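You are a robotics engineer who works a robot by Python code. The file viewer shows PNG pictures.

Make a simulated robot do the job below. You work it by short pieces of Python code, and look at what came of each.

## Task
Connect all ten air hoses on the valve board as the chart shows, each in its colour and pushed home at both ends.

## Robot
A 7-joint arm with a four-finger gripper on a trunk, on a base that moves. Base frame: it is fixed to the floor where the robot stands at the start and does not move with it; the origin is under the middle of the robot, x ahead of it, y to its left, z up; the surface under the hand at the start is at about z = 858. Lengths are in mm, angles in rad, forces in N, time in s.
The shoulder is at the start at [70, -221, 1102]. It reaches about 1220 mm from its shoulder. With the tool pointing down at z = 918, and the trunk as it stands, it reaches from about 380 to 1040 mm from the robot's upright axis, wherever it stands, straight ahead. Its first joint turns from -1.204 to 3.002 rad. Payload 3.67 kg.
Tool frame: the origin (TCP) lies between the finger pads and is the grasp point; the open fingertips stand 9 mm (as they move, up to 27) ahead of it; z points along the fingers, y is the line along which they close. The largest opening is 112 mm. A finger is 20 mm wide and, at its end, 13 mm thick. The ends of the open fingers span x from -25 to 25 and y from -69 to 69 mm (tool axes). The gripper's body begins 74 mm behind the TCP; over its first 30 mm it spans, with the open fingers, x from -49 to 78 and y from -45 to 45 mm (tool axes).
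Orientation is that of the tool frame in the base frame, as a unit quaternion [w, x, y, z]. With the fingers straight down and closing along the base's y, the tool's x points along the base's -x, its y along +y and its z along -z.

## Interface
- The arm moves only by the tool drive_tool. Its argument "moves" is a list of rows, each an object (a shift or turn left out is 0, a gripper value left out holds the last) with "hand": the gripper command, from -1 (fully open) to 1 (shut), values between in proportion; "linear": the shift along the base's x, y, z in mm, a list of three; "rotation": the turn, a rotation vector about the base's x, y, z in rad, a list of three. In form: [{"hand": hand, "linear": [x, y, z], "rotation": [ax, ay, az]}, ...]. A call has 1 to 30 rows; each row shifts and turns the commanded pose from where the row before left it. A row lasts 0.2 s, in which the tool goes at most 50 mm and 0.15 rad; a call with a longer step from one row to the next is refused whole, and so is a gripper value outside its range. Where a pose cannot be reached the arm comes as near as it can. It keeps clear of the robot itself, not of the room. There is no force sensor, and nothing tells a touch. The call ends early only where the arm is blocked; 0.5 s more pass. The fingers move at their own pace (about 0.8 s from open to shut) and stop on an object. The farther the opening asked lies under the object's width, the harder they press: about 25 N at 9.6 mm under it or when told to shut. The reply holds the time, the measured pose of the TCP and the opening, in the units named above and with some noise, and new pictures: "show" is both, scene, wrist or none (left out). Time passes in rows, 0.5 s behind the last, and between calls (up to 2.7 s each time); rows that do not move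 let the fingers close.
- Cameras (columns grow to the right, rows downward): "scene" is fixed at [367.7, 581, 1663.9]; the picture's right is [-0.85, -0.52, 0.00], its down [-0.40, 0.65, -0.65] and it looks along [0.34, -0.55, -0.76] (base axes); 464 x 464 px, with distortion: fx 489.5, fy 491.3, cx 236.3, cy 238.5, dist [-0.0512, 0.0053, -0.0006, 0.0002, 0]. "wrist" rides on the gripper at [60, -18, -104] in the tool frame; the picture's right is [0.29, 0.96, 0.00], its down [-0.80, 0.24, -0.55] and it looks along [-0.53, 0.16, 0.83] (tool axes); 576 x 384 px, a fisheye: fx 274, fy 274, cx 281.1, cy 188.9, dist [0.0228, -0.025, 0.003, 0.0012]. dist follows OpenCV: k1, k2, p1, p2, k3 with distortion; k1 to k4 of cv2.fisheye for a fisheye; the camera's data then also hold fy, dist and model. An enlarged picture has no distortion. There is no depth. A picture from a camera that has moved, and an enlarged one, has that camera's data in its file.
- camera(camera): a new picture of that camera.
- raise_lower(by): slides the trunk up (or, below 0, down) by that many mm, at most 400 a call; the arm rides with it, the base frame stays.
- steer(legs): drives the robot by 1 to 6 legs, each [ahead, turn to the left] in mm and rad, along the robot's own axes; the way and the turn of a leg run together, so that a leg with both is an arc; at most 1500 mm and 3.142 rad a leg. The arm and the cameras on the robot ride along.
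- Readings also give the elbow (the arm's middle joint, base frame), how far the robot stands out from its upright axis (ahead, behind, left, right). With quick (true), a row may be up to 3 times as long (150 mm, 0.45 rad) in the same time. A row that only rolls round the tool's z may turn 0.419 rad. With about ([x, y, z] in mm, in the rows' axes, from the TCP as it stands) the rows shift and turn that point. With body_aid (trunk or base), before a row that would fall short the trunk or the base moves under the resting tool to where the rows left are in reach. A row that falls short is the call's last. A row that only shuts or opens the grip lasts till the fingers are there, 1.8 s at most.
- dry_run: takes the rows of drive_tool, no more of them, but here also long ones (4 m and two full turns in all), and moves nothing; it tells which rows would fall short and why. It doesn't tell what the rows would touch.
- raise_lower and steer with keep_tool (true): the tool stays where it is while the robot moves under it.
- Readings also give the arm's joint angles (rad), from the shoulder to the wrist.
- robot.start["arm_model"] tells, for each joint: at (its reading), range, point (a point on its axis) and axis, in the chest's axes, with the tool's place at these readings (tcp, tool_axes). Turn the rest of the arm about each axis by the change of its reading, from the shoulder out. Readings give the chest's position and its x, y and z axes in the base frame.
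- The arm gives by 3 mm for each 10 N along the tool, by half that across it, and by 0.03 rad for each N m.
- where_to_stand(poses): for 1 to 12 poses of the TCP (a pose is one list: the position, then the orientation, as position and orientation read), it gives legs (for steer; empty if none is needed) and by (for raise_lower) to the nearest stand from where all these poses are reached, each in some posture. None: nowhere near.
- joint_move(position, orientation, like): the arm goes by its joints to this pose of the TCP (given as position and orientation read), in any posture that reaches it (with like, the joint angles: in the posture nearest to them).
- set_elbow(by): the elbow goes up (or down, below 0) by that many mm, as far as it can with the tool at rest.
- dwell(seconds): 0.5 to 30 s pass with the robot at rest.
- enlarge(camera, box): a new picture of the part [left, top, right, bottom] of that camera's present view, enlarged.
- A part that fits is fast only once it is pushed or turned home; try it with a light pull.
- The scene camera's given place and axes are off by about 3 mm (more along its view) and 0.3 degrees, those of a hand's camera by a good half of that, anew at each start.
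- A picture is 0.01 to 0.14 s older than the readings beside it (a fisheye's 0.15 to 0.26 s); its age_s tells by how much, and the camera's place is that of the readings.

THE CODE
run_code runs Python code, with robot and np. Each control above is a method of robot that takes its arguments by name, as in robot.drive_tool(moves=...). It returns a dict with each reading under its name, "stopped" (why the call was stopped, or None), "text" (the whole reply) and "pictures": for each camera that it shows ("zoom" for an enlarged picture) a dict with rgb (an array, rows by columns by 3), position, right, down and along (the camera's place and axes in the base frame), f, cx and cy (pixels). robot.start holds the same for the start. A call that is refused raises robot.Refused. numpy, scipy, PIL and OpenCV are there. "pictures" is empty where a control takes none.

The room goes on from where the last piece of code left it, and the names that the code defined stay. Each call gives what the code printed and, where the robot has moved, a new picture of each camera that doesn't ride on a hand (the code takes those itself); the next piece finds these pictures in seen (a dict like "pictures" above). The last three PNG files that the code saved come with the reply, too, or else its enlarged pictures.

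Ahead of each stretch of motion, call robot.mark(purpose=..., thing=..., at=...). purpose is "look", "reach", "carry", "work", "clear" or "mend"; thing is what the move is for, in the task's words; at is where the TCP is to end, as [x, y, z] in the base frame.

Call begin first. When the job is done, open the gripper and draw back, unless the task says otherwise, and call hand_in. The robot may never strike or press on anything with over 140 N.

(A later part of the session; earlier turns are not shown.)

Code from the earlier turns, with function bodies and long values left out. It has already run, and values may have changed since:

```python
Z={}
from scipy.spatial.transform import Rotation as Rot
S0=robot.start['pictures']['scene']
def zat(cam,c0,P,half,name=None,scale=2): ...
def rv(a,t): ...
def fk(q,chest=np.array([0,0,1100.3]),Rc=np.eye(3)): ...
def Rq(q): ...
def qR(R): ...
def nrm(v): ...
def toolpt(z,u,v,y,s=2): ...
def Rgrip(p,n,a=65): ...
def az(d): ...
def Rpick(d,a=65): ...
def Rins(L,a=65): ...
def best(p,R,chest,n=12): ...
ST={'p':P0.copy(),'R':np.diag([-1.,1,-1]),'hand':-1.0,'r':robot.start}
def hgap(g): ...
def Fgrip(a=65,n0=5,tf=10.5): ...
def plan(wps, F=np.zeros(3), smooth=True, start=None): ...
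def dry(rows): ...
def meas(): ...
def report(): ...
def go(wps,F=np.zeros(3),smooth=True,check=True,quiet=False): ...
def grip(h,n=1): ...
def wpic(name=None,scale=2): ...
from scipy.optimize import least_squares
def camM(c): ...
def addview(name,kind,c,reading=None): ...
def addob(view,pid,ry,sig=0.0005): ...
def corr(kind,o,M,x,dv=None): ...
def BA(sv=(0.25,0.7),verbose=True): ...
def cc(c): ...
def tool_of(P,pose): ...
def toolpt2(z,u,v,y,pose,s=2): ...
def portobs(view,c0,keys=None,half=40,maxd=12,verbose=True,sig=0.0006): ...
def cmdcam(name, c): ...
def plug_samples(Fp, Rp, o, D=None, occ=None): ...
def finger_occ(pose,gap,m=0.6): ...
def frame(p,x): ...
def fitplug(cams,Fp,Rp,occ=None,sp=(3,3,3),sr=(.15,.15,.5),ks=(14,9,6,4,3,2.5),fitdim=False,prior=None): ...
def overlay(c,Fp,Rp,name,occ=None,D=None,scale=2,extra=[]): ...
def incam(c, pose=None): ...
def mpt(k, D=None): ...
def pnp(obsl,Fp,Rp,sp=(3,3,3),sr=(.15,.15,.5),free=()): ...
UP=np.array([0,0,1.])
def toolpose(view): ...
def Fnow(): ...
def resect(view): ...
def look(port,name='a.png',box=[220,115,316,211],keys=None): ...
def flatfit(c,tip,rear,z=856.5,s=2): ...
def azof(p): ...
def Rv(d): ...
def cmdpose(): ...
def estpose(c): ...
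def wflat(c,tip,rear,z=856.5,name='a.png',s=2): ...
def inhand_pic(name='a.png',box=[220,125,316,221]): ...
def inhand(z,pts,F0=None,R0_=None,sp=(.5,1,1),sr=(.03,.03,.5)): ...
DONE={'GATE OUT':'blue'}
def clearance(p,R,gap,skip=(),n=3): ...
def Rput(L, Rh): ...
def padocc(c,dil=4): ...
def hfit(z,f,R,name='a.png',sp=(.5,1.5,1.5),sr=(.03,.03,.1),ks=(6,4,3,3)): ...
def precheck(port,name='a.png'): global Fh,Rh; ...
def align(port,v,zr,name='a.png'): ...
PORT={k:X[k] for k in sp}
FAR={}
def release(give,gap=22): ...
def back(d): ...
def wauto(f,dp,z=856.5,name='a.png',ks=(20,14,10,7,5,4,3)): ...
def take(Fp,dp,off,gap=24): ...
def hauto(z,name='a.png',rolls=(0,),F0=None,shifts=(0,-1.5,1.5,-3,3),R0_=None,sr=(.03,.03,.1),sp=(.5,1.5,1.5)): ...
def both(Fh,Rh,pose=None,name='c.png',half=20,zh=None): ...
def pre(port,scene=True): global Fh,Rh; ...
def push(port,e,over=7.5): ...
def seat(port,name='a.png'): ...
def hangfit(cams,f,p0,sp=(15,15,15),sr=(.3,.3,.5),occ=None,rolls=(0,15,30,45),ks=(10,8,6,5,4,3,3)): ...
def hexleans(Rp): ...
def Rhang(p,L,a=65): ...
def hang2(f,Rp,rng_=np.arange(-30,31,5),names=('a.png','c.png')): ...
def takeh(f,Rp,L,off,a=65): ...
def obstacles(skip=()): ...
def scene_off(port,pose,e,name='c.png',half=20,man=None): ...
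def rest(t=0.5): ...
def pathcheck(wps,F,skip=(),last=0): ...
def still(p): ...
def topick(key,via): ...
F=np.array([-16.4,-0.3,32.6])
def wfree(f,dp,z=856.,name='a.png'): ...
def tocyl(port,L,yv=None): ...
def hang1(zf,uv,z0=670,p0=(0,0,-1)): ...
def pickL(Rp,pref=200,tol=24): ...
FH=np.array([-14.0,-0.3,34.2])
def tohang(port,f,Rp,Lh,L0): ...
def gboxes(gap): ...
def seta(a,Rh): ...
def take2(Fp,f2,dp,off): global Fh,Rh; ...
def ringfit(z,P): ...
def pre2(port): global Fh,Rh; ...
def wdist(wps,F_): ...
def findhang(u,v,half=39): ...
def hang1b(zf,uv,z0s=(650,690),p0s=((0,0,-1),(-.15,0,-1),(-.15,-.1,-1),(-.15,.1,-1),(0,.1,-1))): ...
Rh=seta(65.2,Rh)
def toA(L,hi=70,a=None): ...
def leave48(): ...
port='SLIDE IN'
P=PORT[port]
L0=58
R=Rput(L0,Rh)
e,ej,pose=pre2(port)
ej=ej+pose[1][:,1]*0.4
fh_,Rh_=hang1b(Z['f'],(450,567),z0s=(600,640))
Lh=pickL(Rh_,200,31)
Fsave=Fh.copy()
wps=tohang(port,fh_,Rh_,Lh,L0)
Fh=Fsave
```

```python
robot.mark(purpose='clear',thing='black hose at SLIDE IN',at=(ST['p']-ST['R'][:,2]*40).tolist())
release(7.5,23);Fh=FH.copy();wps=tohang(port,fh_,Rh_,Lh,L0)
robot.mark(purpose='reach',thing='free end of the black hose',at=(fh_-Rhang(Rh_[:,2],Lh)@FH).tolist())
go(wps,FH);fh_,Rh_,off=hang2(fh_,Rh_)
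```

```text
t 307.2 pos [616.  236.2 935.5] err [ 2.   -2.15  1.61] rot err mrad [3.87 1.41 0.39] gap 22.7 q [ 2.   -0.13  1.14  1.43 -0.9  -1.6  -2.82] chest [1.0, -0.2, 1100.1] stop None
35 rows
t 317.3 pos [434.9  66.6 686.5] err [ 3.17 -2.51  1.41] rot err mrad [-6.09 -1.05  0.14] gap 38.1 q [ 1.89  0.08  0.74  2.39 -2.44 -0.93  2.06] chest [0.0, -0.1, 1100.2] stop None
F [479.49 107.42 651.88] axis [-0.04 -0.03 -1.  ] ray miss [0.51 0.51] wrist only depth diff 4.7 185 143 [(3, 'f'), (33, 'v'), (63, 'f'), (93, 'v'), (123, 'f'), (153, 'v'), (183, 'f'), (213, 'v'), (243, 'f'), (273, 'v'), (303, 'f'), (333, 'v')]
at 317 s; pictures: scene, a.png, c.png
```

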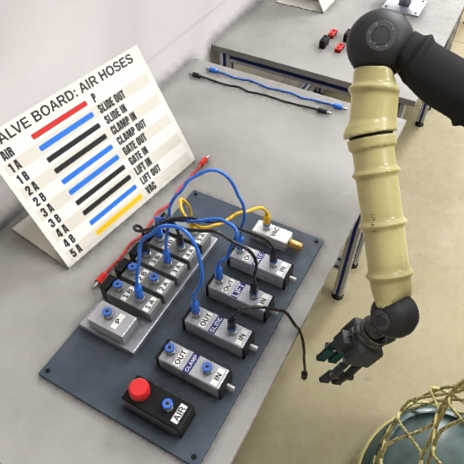

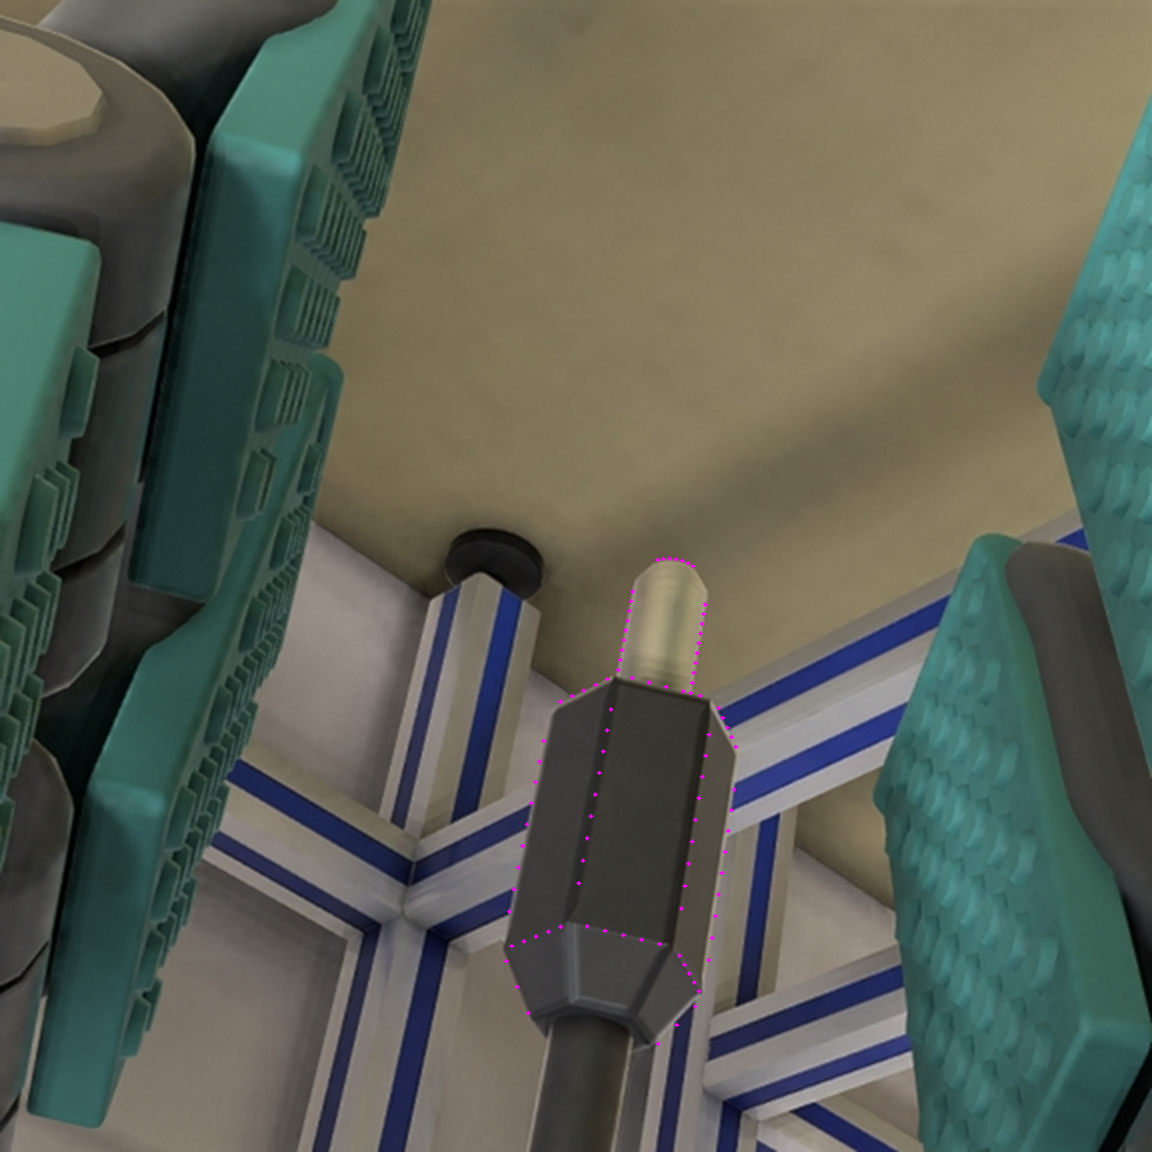

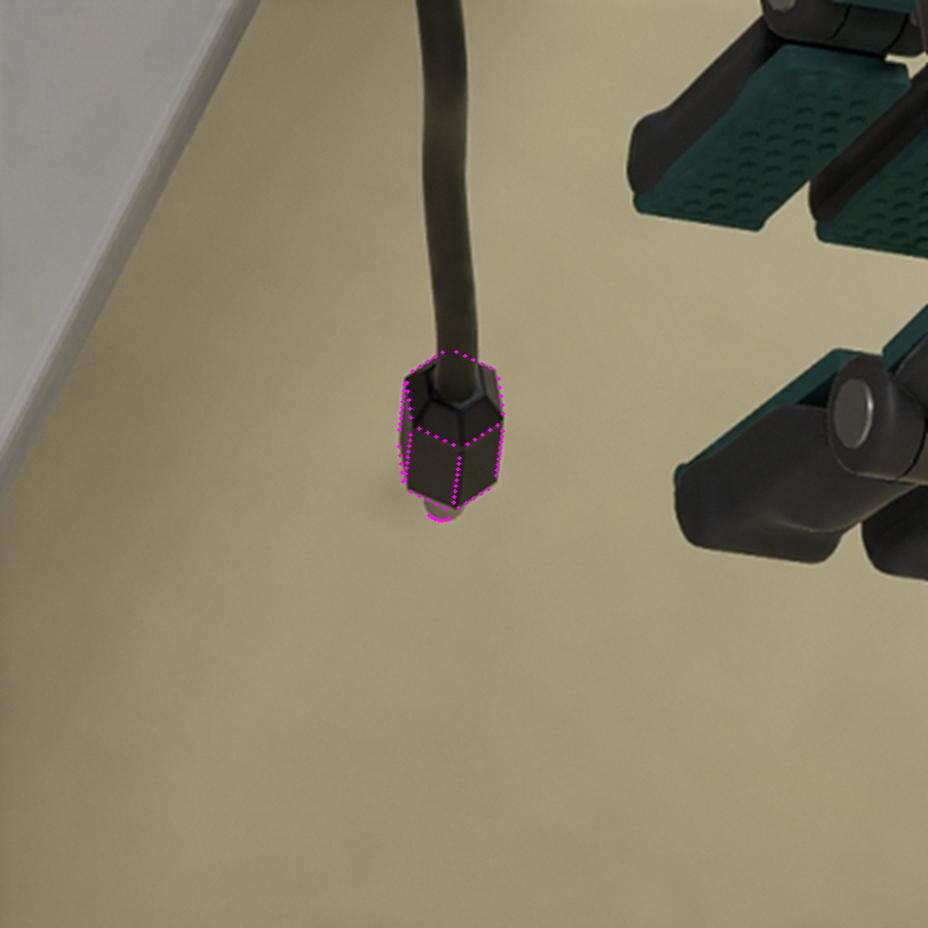

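```python
P=PORT['1B'];sh=np.array([70,-221,1103])
for a,Fx in((65,FH),(70,FH),(70,np.array([-14.5,-.3,33.5]))):
  for L in (-87,-45,-30,-15,-8,3,15,40):
    R=Rins(L,a);p=P-R@Fx;print(a,L,round(np.linalg.norm(p-R[:,2]*221.5-sh)),round(np.linalg.norm(p+UP*23-R[:,2]*221.5-sh)),clearance(p,R,15.3,['1B'],2),clearance(p,R,21,['1B'],1))
```

```text
65 -87 840 841 [(('tip', '2B'), 0.4), (('tip', 'solenoid'), 14.2)] [(('tip', 'solenoid'), 1.5)]
65 -45 926 927 [(('tip', '2B'), 1.4), (('tip', 'solenoid'), 2.8)] [(('tip', '2B'), 0.0)]
65 -30 954 955 [(('tip', 'solenoid'), 1.5), (('tip', '2B'), 14.3)] [(('tip', 'solenoid'), 1.5)]
65 -15 978 979 [(('tip', 'solenoid'), 1.5), (('tip', '2B'), 14.9)] [(('tip', 'solenoid'), 1.5)]
65 -8 987 988 [(('tip', 'solenoid'), 1.7), (('tip', '2B'), 16.2)] [(('tip', 'solenoid'), 1.5)]
65 3 999 1000 [(('tip', 'solenoid'), 3.4), (('knuckle', 'solenoid'), 42.0)] [(('tip', 'solenoid'), 3.4)]
65 15 1007 1009 [(('tip', 'solenoid'), 2.2), (('knuckle', 'solenoid'), 40.9)] [(('tip', 'solenoid'), 2.3)]
65 40 1011 1012 [(('tip', 'solenoid'), 2.4), (('knuckle', 'solenoid'), 40.9)] [(('tip', 'solenoid'), 3.1)]
70 -87 848 849 [(('tip', '2B'), 0.6), (('tip', 'solenoid'), 15.1)] [(('tip', '2B'), 2.9)]
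70 -45 920 921 [(('tip', '2B'), 1.4), (('tip', 'solenoid'), 6.0)] [(('tip', '2B'), 0.0)]
70 -30 943 945 [(('tip', 'solenoid'), 4.9), (('tip', '2B'), 14.7)] [(('tip', 'solenoid'), 4.9)]
70 -15 963 965 [(('tip', 'solenoid'), 4.9), (('tip', '2B'), 15.2)] [(('tip', 'solenoid'), 4.9)]
70 -8 971 972 [(('tip', 'solenoid'), 5.0), (('tip', '2B'), 16.4)] [(('tip', 'solenoid'), 4.9)]
70 3 981 982 [(('tip', 'solenoid'), 6.5), (('knuckle', 'solenoid'), 45.1)] [(('tip', 'solenoid'), 6.5)]
70 15 988 990 [(('tip', 'solenoid'), 5.5), (('knuckle', 'solenoid'), 44.3)] [(('tip', 'solenoid'), 5.6)]
70 40 991 993 [(('tip', 'solenoid'), 5.5), (('knuckle', 'P'), 43.8)] [(('tip', 'solenoid'), 6.2)]
70 -87 848 849 [(('tip', '2B'), 0.6), (('tip', 'solenoid'), 14.3)] [(('tip', '2B'), 2.6)]
70 -45 920 921 [(('tip', '2B'), 1.4), (('tip', 'solenoid'), 5.3)] [(('tip', '2B'), 0.0)]
70 -30 943 945 [(('tip', 'solenoid'), 4.1), (('tip', '2B'), 14.4)] [(('tip', 'solenoid'), 4.1)]
70 -15 963 965 [(('tip', 'solenoid'), 4.1), (('tip', '2B'), 15.0)] [(('tip', 'solenoid'), 4.1)]
70 -8 971 973 [(('tip', 'solenoid'), 4.2), (('tip', '2B'), 16.2)] [(('tip', 'solenoid'), 4.1)]
70 3 981 983 [(('tip', 'solenoid'), 5.8), (('knuckle', 'solenoid'), 44.4)] [(('tip', 'solenoid'), 5.8)]
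70 15 989 990 [(('tip', 'solenoid'), 4.8), (('knuckle', 'solenoid'), 43.6)] [(('tip', 'solenoid'), 4.9)]
70 40 992 993 [(('tip', 'solenoid'), 4.8), (('knuckle', 'P'), 43.2)] [(('tip', 'solenoid'), 5.5)]
at 317 s; pictures: none, as the robot has not moved
```

```python
Fh,Rh=takeh(fh_,Rh_,213,off,a=70)
Fb=both(Fh,Rh);print(Fh,Fb)
```

```text
6 rows
t 318.7 pos [461.3  94.1 681.5] err [ 3.13 -1.81  1.6 ] rot err mrad [-5.63 -1.38 -0.89] gap 25.7 q [ 1.93  0.02  0.74  2.28 -2.26 -0.8   1.96] chest [0.0, -0.2, 1100.8] stop None
t 319.3 pos [461.5  93.9 681.4] err [ 3.33 -2.01  1.5 ] rot err mrad [-5.63 -1.38 -0.89] gap 15.1 q [ 1.93  0.02  0.74  2.28 -2.27 -0.8   1.96] chest [0.1, -0.2, 1100.8] stop None
edge Fh [-15.15   0.03  34.54] a 68.5 side -0.2 56 46 [0.28 0.11 0.27]
depth shift -1.4 score [ 9. 10.  7.  7.  6. 11. 10. 12. 18. 14.  9.  6.  3.  3.  2.  2.  2.  3.  2.  2.  2.] n 52
[-15.15   0.03  34.54] [-14.5   -0.11  33.31]
at 319 s; pictures: scene, a.png, c.png
```

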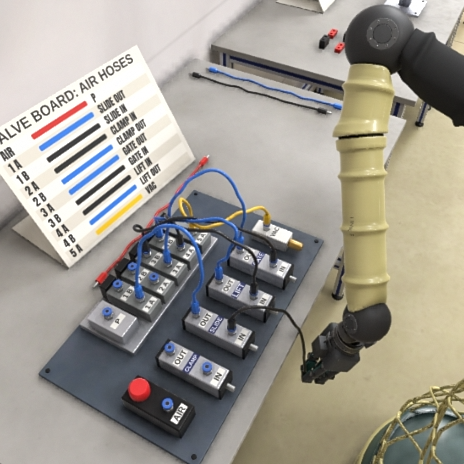

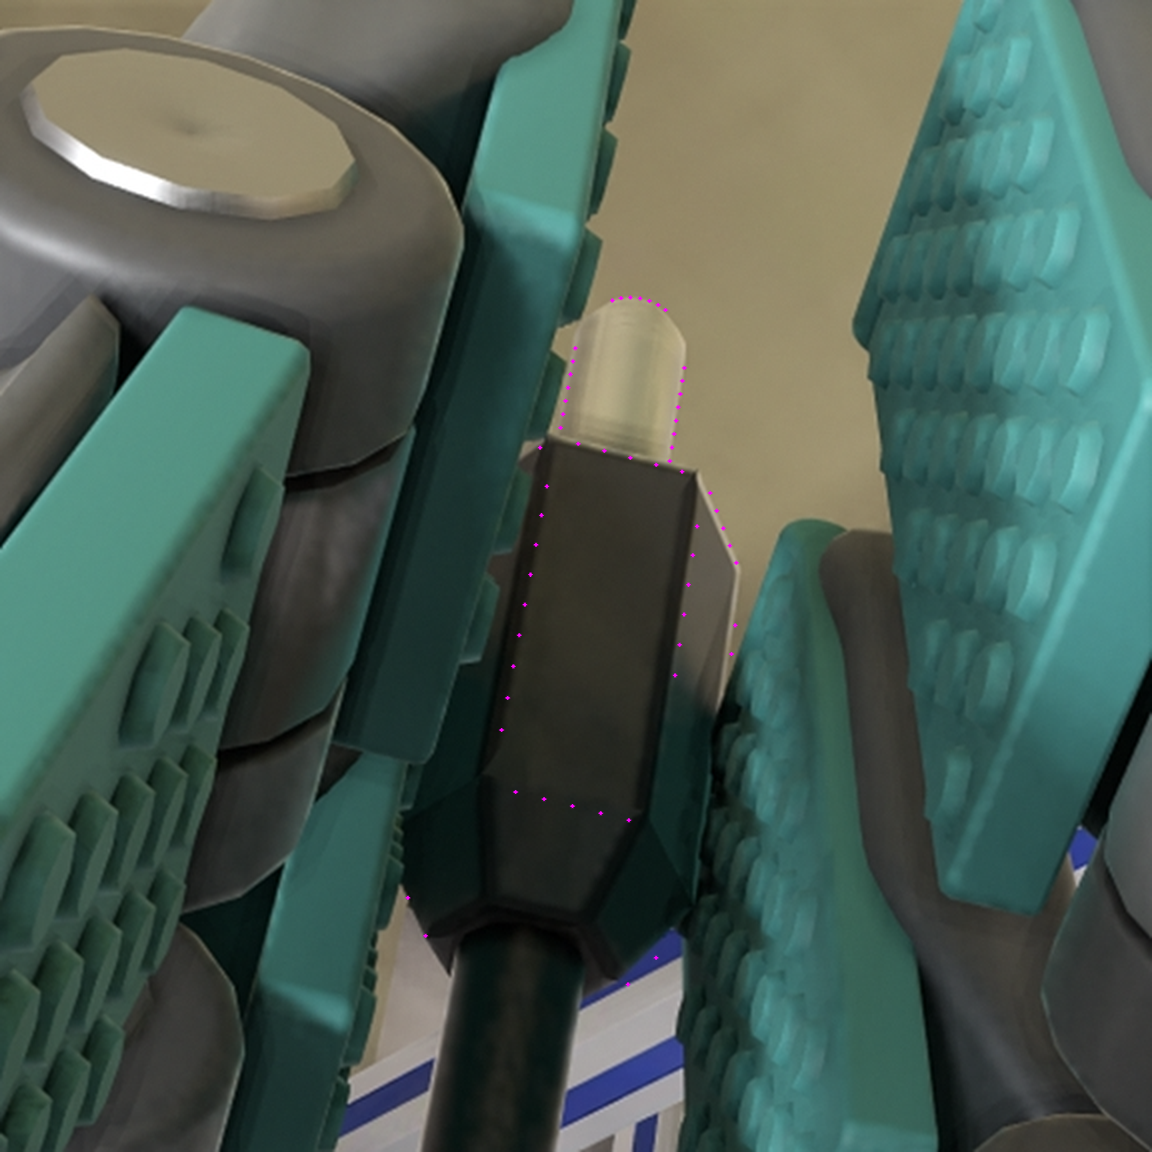

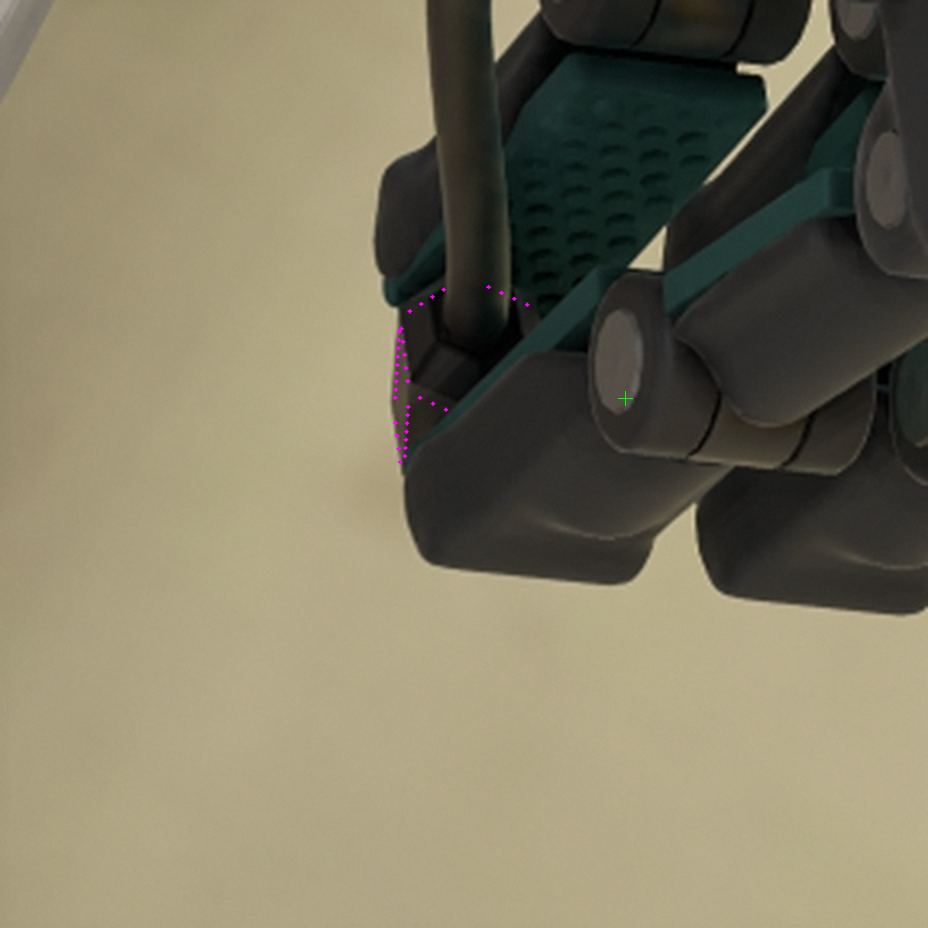

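```python
Fh=(Fh+Fb)/2;Rh=seta(69.8,Rh);port='1B';P=PORT[port];f=Fnow();L=-10;R=Rput(L,Rh)
print(clearance(P-R@Fh,R,15.3,[port]))
wps=[(f+[-14,0,70],Rins(-145,72),None,35),([466,125,900],Rins(-128,80)),([545,160,1060],Rins(-100,78)),([630,195,1135],Rins(-62,76)),([705,282,1130],Rins(-28,76)),([800,295,1060],Rins(-12,76)),(P+[0,10,65],R),(P+UP*23,None,None,20),still(P+UP*23)]
print(wdist(wps,Fh));pathcheck(wps+[(P-UP*1,None,None,10)],Fh,[port])
Z['m']=zat('scene',S0,PORT['1A']+UP*60+[-30,0,0],70,'b.png')
```

```text
[(('tip', 'solenoid'), 4.2), (('tip', '2B'), 16.2), (('knuckle', '2B'), 41.5)]
[486 483 472 458 447 443 445 450 458 471 491 514 539 566 595 623 652 681 712 742 771 800 828 857 885 912 940 963 971 975 978 977 974 972 971 971 971]
39 rows; [('solenoid', (3.2, 'tip', 39)), ('2B', (16.1, 'tip', 39)), ('edge', (18.2, 'body', 3))] ; every row is in reach
at 319 s; pictures: scene, b.png
```

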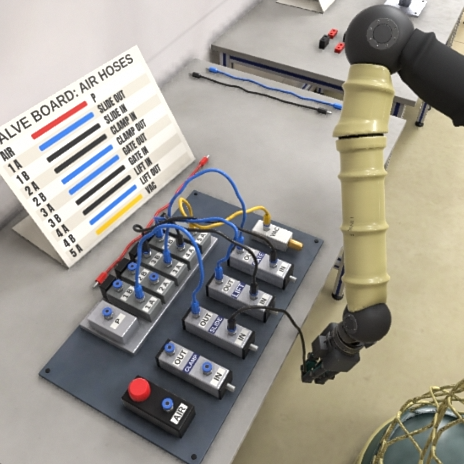

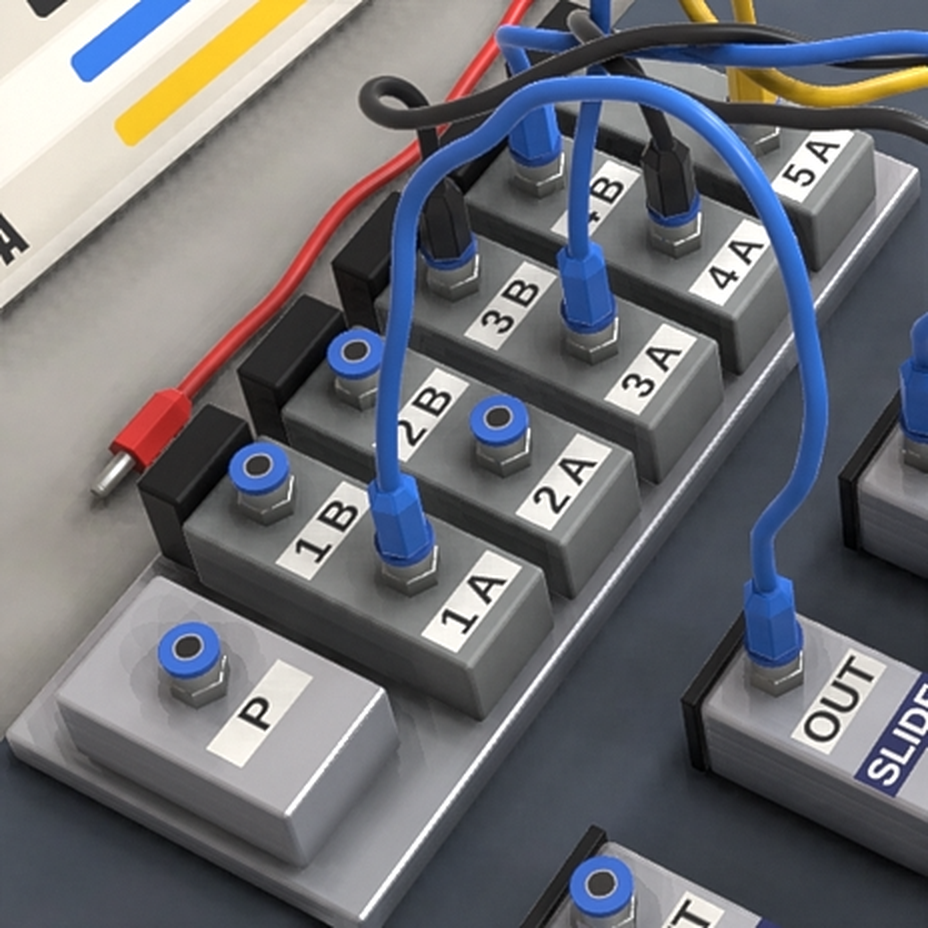

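```python
wps[0]=(f+[-20,0,70],Rins(-145,72),None,35)
robot.mark(purpose='carry',thing='black hose to 1B',at=(P-R@Fh).tolist())
go(wps,Fh);e,ej,pose=pre2(port)
```

```text
36 rows
t 327.1 pos [853.3 242.2 970.8] err [ 1.61 -1.77  0.9 ] rot err mrad [ 3.52 -1.78  1.  ] gap 15.1 q [ 1.73 -0.18  1.39  0.63 -1.02 -1.76 -2.14] chest [0.2, -0.6, 1095.0] stop None
V41 ['P', 'CLAMP IN']
edge Fh [-15.17  -0.28  34.82] a 69.2 side -0.1 49 33 [0.33 0.13 0.33]
edge Fh [-15.4   -0.22  35.29] a 69.0 side -0.1 49 33 [0.35 0.11 0.33]
wrist depth vs prior 1.5
ring [0.58 1.96] 22 [0.03 0.07]
tip-port [ 2.64 -2.3   6.3 ]
off cmd [ 3.07 -2.83 -1.42] axis [ 0.    0.01 -1.  ]
scene shift px [ 8. -4.] score 12.0 vs 5.6 n 82 ring [1.04 1.44] 65 joint e [ 2.58 -2.43  6.32] scene resid [ 0.16  0.51 -0.13]
at 327 s; pictures: scene, a.png, c.png
```

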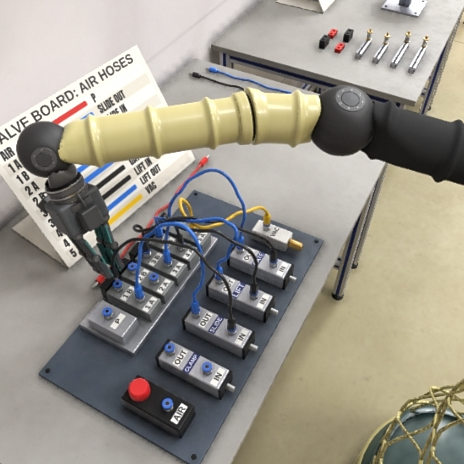

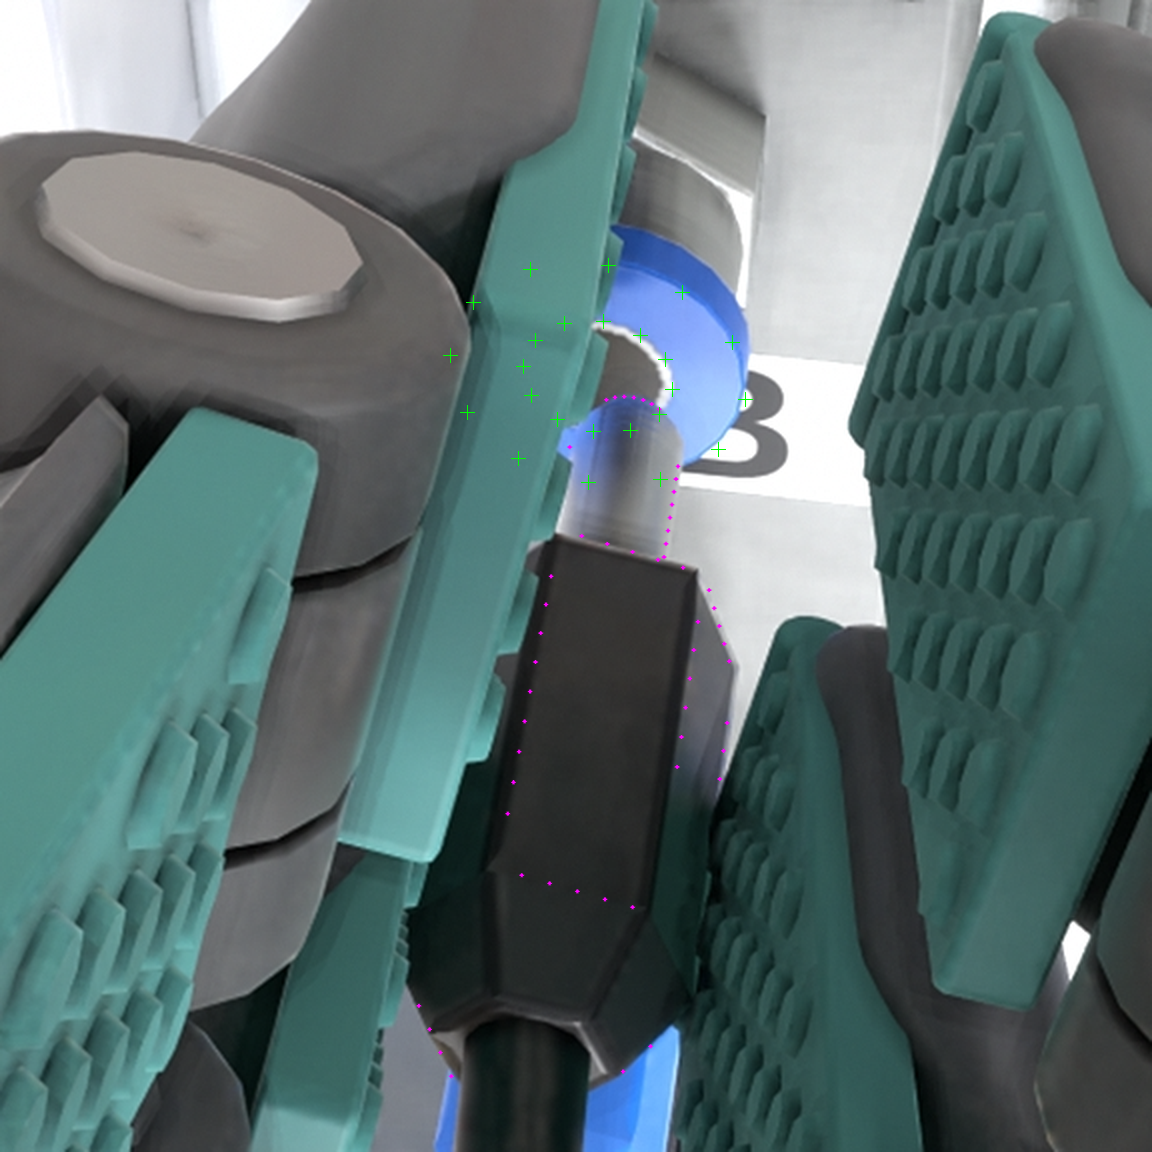

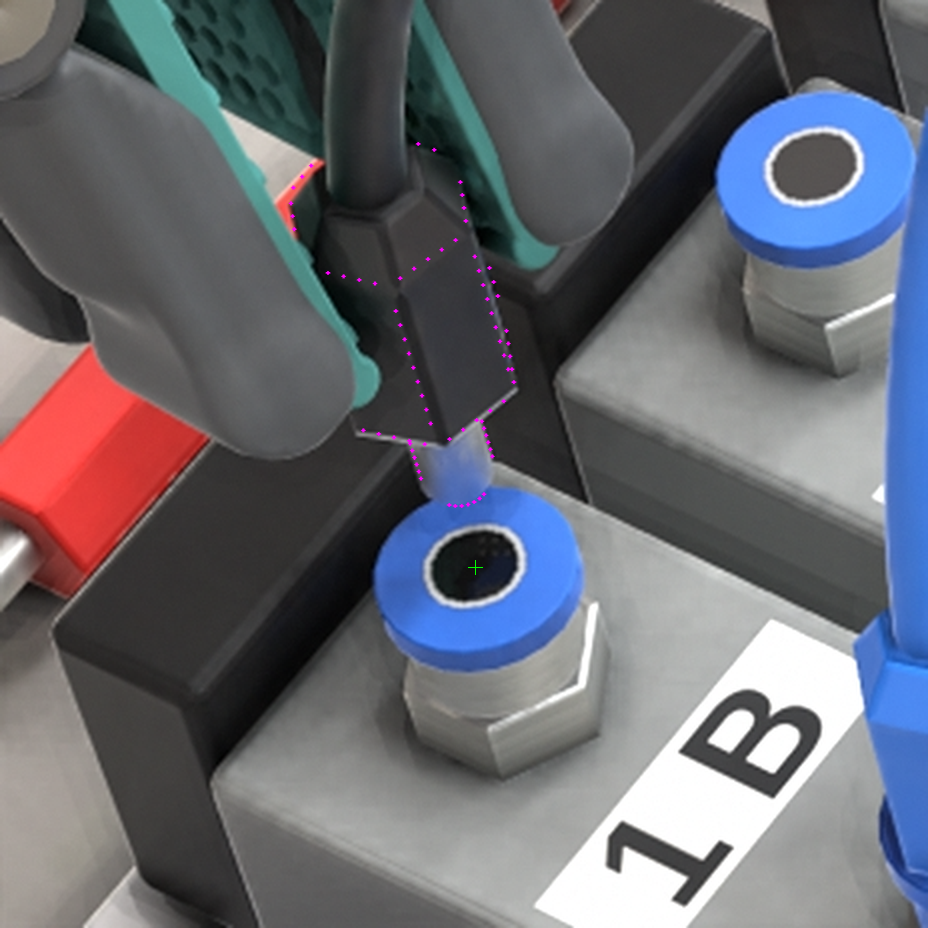

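```python
ej=ej+[0,-.1,0]
Fh=Fh+pose[1].T@(ej-e); push(port,ej); give=seat(port)
Z['m']=zat('scene',S0,P+UP*40+[-40,0,0],60,'b.png')
```

```text
11 rows
t 329.4 pos [851.7 244.9 949.3] err [ 2.59 -1.6   7.94] rot err mrad [7.99 4.12 0.22] gap 15.1 q [ 1.71 -0.18  1.38  0.64 -1.01 -1.74 -2.14] chest [-1.0, -0.9, 1095.5] stop None
edge Fh [-15.27  -0.17  35.31] a 68.8 side -0.2 50 32 [0.36 0.12 0.36]
give [ 3.81 -3.21  5.77] port in tool [-15.8   -0.32  34.69] gap by ray -0.99 Fh [-15.08  -0.06  34.63] true [-15.44  -0.13  35.62]
at 329 s; pictures: scene, a.png, b.png
```

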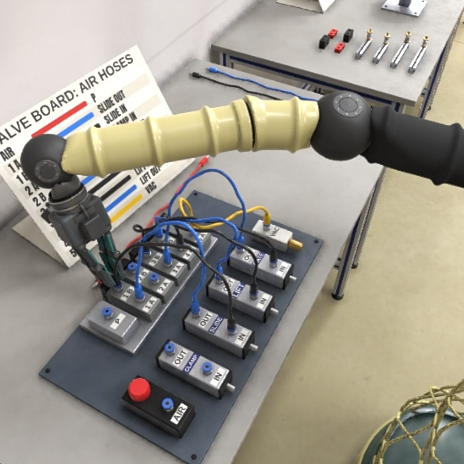

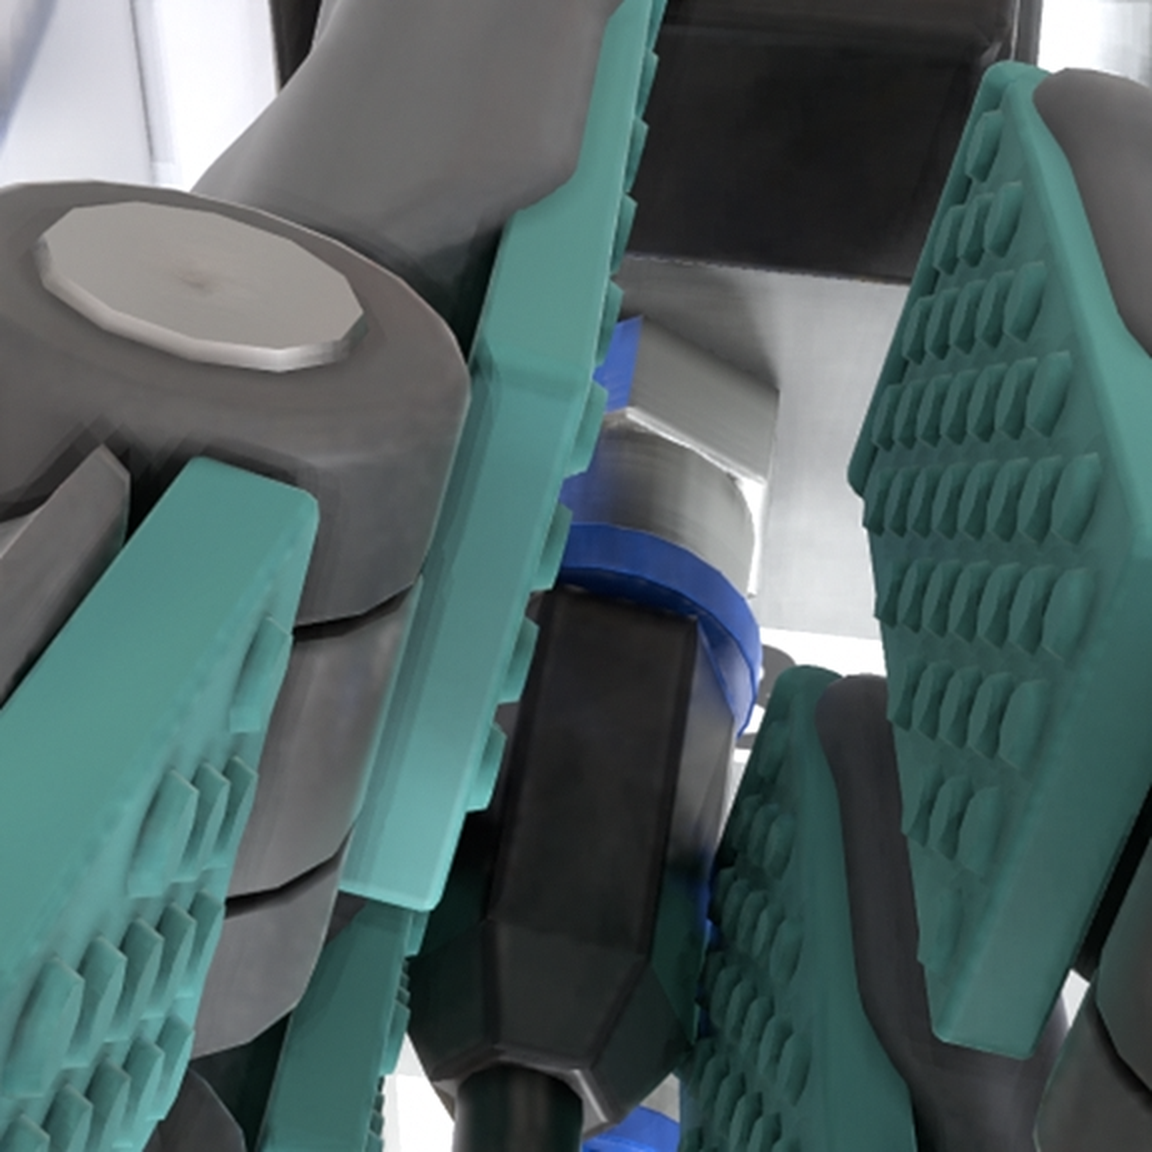

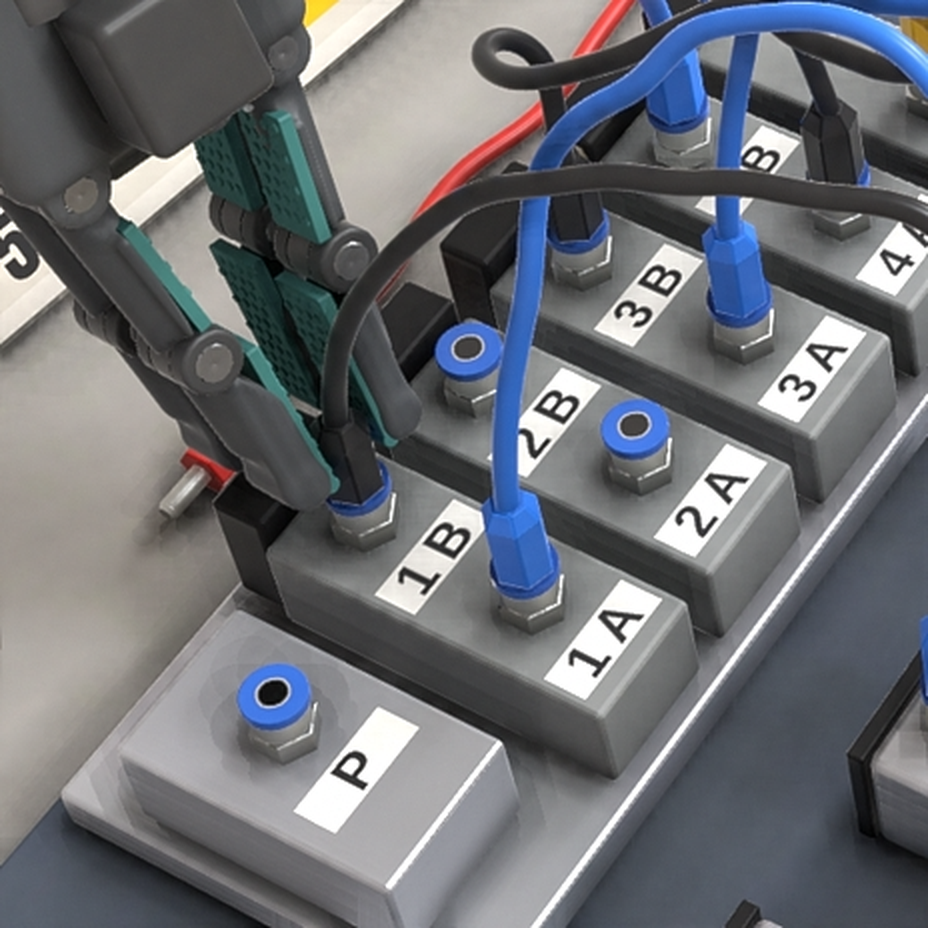

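```python
DONE['1B']='black';Fsave=Fh.copy();Fh=F.copy();key='black500';f,dp=FAR[key]
lv=[(back(22),Rins(-10,72),None,22),(back(48),Rins(-10,76),None,24),([862,195,1040],Rins(-8,85),hgap(24))]
for name,via in (('a',[([880,20,1060],Rins(0,97)),([935,-290,1020],Rins(0,120))]),('b',[([880,20,1060],Rins(0,97)),([960,-350,1000],Rins(5,112))]),('c',[([880,20,1060],Rins(-10,97)),([930,-300,1030],Rins(-15,125))])):
    wps=topick(key,lv+via);print(name,end=' ');pathcheck(wps+[(np.r_[f[:2],856],None,None,7)],F,['1B'])
Fh=Fsave
```

```text
a 38 rows; [('solenoid', (1.2, 'tip', 1)), ('2B', (20.0, 'tip', 2)), ('wall', (35.1, 'tip', 38))] ; would fall short: row 17, 18, 19 (row 17: joint 7 at its end (1 is at the shoulder); short by 5.0 mm and 0.0 rad; another posture of the arm reaches the last pose; with body_aid the robot looks for a place from which the rows are in reach)
b 38 rows; [('solenoid', (1.2, 'tip', 1)), ('2B', (20.0, 'tip', 2)), ('wall', (35.1, 'tip', 38))] ; would fall short: row 17, 18, 19 (row 17: joint 7 at its end (1 is at the shoulder); short by 6.0 mm and 0.0 rad; another posture of the arm reaches the last pose; with body_aid the robot looks for a place from which the rows are in reach)
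c 38 rows; [('solenoid', (1.2, 'tip', 1)), ('2B', (20.0, 'tip', 2)), ('wall', (35.1, 'tip', 38))] ; would fall short: row 17, 18, 19 (row 17: joint 7 at its end (1 is at the shoulder); short by 5.0 mm and 0.0 rad; another posture of the arm reaches the last pose; with body_aid the robot looks for a place from which the rows are in reach)
at 329 s; pictures: scene
```

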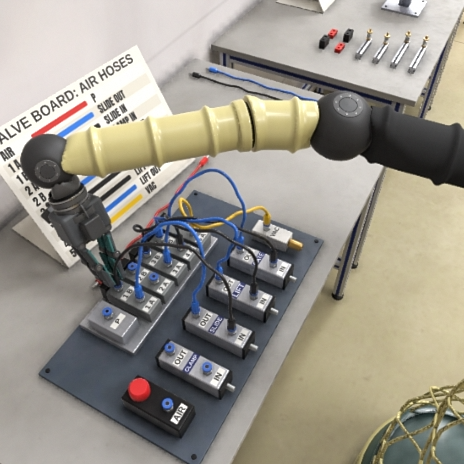

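```python
def family(p,R,cz=1100):
    out=[]
    for j3 in np.arange(0.2,1.9,.2):
      for seed in([1.6,.7,j3,1.1,-2,-.3,-2.4],[1.6,.7,j3,1.1,1,.3,.7]):
        def res(x):
            q=np.r_[x[:2],j3,x[2:]];pp,RR,_,_=fk(q,np.array([0,0,cz]));return np.r_[(pp-p)/300,Rot.from_matrix(R@RR.T).as_rotvec()]
        s=least_squares(res,np.delete(seed,2));q=np.r_[s.x[:2],j3,s.x[2:]]
        if s.cost<1e-7: out.append(q);print(np.round(q,2),'elbow',np.round(fk(q,np.array([0,0,cz]))[2][3]));break
for key in('black500','blue550'):
    f,dp=FAR[key];R=Rpick(dp);print(key);family(np.r_[f[:2],856]-R@F,R)
```

```text
black500
[ 1.85  0.43  0.2   0.84 -1.57  0.26 -2.06] elbow [ 536. -433. 1198.]
[ 1.83  0.51  0.4   0.84 -1.8   0.17 -2.02] elbow [ 525. -462. 1184.]
[ 1.78  0.58  0.6   0.84 -2.24  0.1  -1.75] elbow [ 514. -487. 1165.]
[ 1.73  0.63  0.8   0.84 -0.17 -0.07 -3.98] elbow [ 504. -507. 1143.]
[ 1.66  0.67  1.    0.84 -1.03 -0.11 -3.28] elbow [ 496. -521. 1118.]
[ 1.58  0.7   1.2   0.84 -1.36 -0.18 -3.1 ] elbow [ 489. -531. 1093.]
[ 1.5   0.72  1.4   0.84 -1.54 -0.24 -3.06] elbow [ 484. -537. 1067.]
[ 1.42  0.72  1.6   0.84 -1.68 -0.31 -3.07] elbow [ 479. -538. 1040.]
[ 1.34  0.72  1.8   0.84 -1.79 -0.38 -3.1 ] elbow [ 477. -536. 1013.]
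blue550
[ 1.89  0.51  0.2   0.91 -1.52  0.27 -2.16] elbow [ 517. -467. 1210.]
[ 1.86  0.59  0.4   0.91 -1.73  0.18 -2.13] elbow [ 502. -498. 1193.]
[ 1.81  0.66  0.6   0.91 -2.12  0.09 -1.91] elbow [ 489. -523. 1172.]
[  1.75   0.71   0.8    0.91   6.14  -0.06 -10.32] elbow [ 478. -542. 1148.]
[ 1.68  0.76  1.    0.91 -1.09 -0.1  -3.24] elbow [ 469. -556. 1123.]
[ 1.59  0.79  1.2   0.91 -1.4  -0.17 -3.07] elbow [ 461. -566. 1096.]
[ 1.51  0.81  1.4   0.91 -1.56 -0.24 -3.04] elbow [ 455. -571. 1069.]
[ 1.42  0.81  1.6   0.91 -1.68 -0.31 -3.06] elbow [ 451. -573. 1042.]
[ 1.33  0.8   1.8   0.91 -1.78 -0.37 -3.09] elbow [ 448. -570. 1015.]
at 329 s; pictures: none, as the robot has not moved
```

```python
Fsave=Fh.copy();Fh=F.copy();key='black500';f,dp=FAR[key];f=np.r_[f[:2],856]
def topick2(f,d,via): return via+[(f+[-55,0,110],Rpick(d,55)),(f+[-5,0,15],Rpick(d),None,35),still(f+[-5,0,15])]
for dd in (-2,-3,-4,-6):
    wps=topick2(f,dp+dd,lv+[([880,20,1060],Rins(0,97)),([935,-290,1020],Rins(0,120))]);print(dd,end=' ');pathcheck(wps+[(f,None,None,7)],F,['1B'])
Fh=Fsave
```

```text
-2 38 rows; [('solenoid', (1.2, 'tip', 1)), ('2B', (20.0, 'tip', 2)), ('wall', (35.9, 'tip', 38))] ; every row is in reach
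-3 38 rows; [('solenoid', (1.2, 'tip', 1)), ('2B', (20.0, 'tip', 2)), ('wall', (35.7, 'tip', 38))] ; every row is in reach
-4 38 rows; [('solenoid', (1.2, 'tip', 1)), ('2B', (20.0, 'tip', 2)), ('wall', (35.4, 'tip', 38))] ; every row is in reach
-6 38 rows; [('solenoid', (1.2, 'tip', 1)), ('2B', (20.0, 'tip', 2)), ('wall', (34.7, 'tip', 38))] ; every row is in reach
at 329 s; pictures: scene
```

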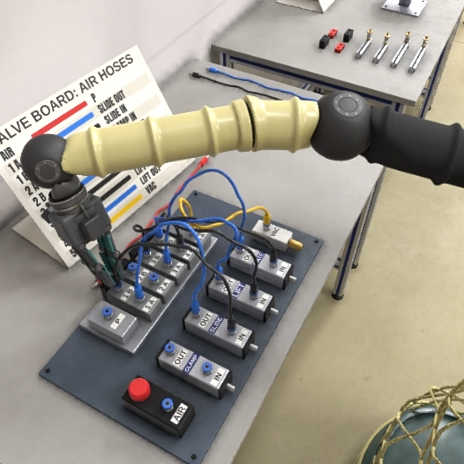

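```python
robot.mark(purpose='clear',thing='black hose at 1B',at=(ST['p']-ST['R'][:,2]*45).tolist())
release(7.5,22);Fh=F.copy()
lv=[(back(22),Rins(-10,72),None,22),(back(48),Rins(-10,76),None,24),([862,195,1040],Rins(-8,85),hgap(24))]
wps=topick2(f,dp-4,lv+[([880,20,1060],Rins(0,97)),([935,-290,1020],Rins(0,120))])
robot.mark(purpose='reach',thing='black hose for CLAMP IN - 2A',at=(f-Rpick(dp)@F).tolist())
go(wps,F);Fp,dp,off,f2=wfree(f,dp)
```

```text
t 330.5 pos [850.  245.6 948.2] err [ 0.89 -0.9   0.84] rot err mrad [-2.54  0.73  0.12] gap 21.7 q [ 1.71 -0.18  1.37  0.65 -1.01 -1.74 -2.13] chest [1.0, -0.5, 1095.5] stop None
35 rows
t 338.9 pos [1154.2 -498.9  899.7] err [ 3.27 -2.68  0.06] rot err mrad [2.86 2.89 4.97] gap 23.9 q [ 1.62  0.72  1.21  0.9  -1.81 -0.23 -2.62] chest [1.6, -1.4, 1091.3] stop None
F [1177.38 -497.1   855.94] vs [-1.15 -1.8  -0.06] az 4.472873606124734 94 71 in tool [-29.13   0.08  40.9 ] pose off [ 1.81 -1.67  0.04]
free depth [1179.16 -497.21  853.38] 80
at 339 s; pictures: scene, b.png, a.png
```

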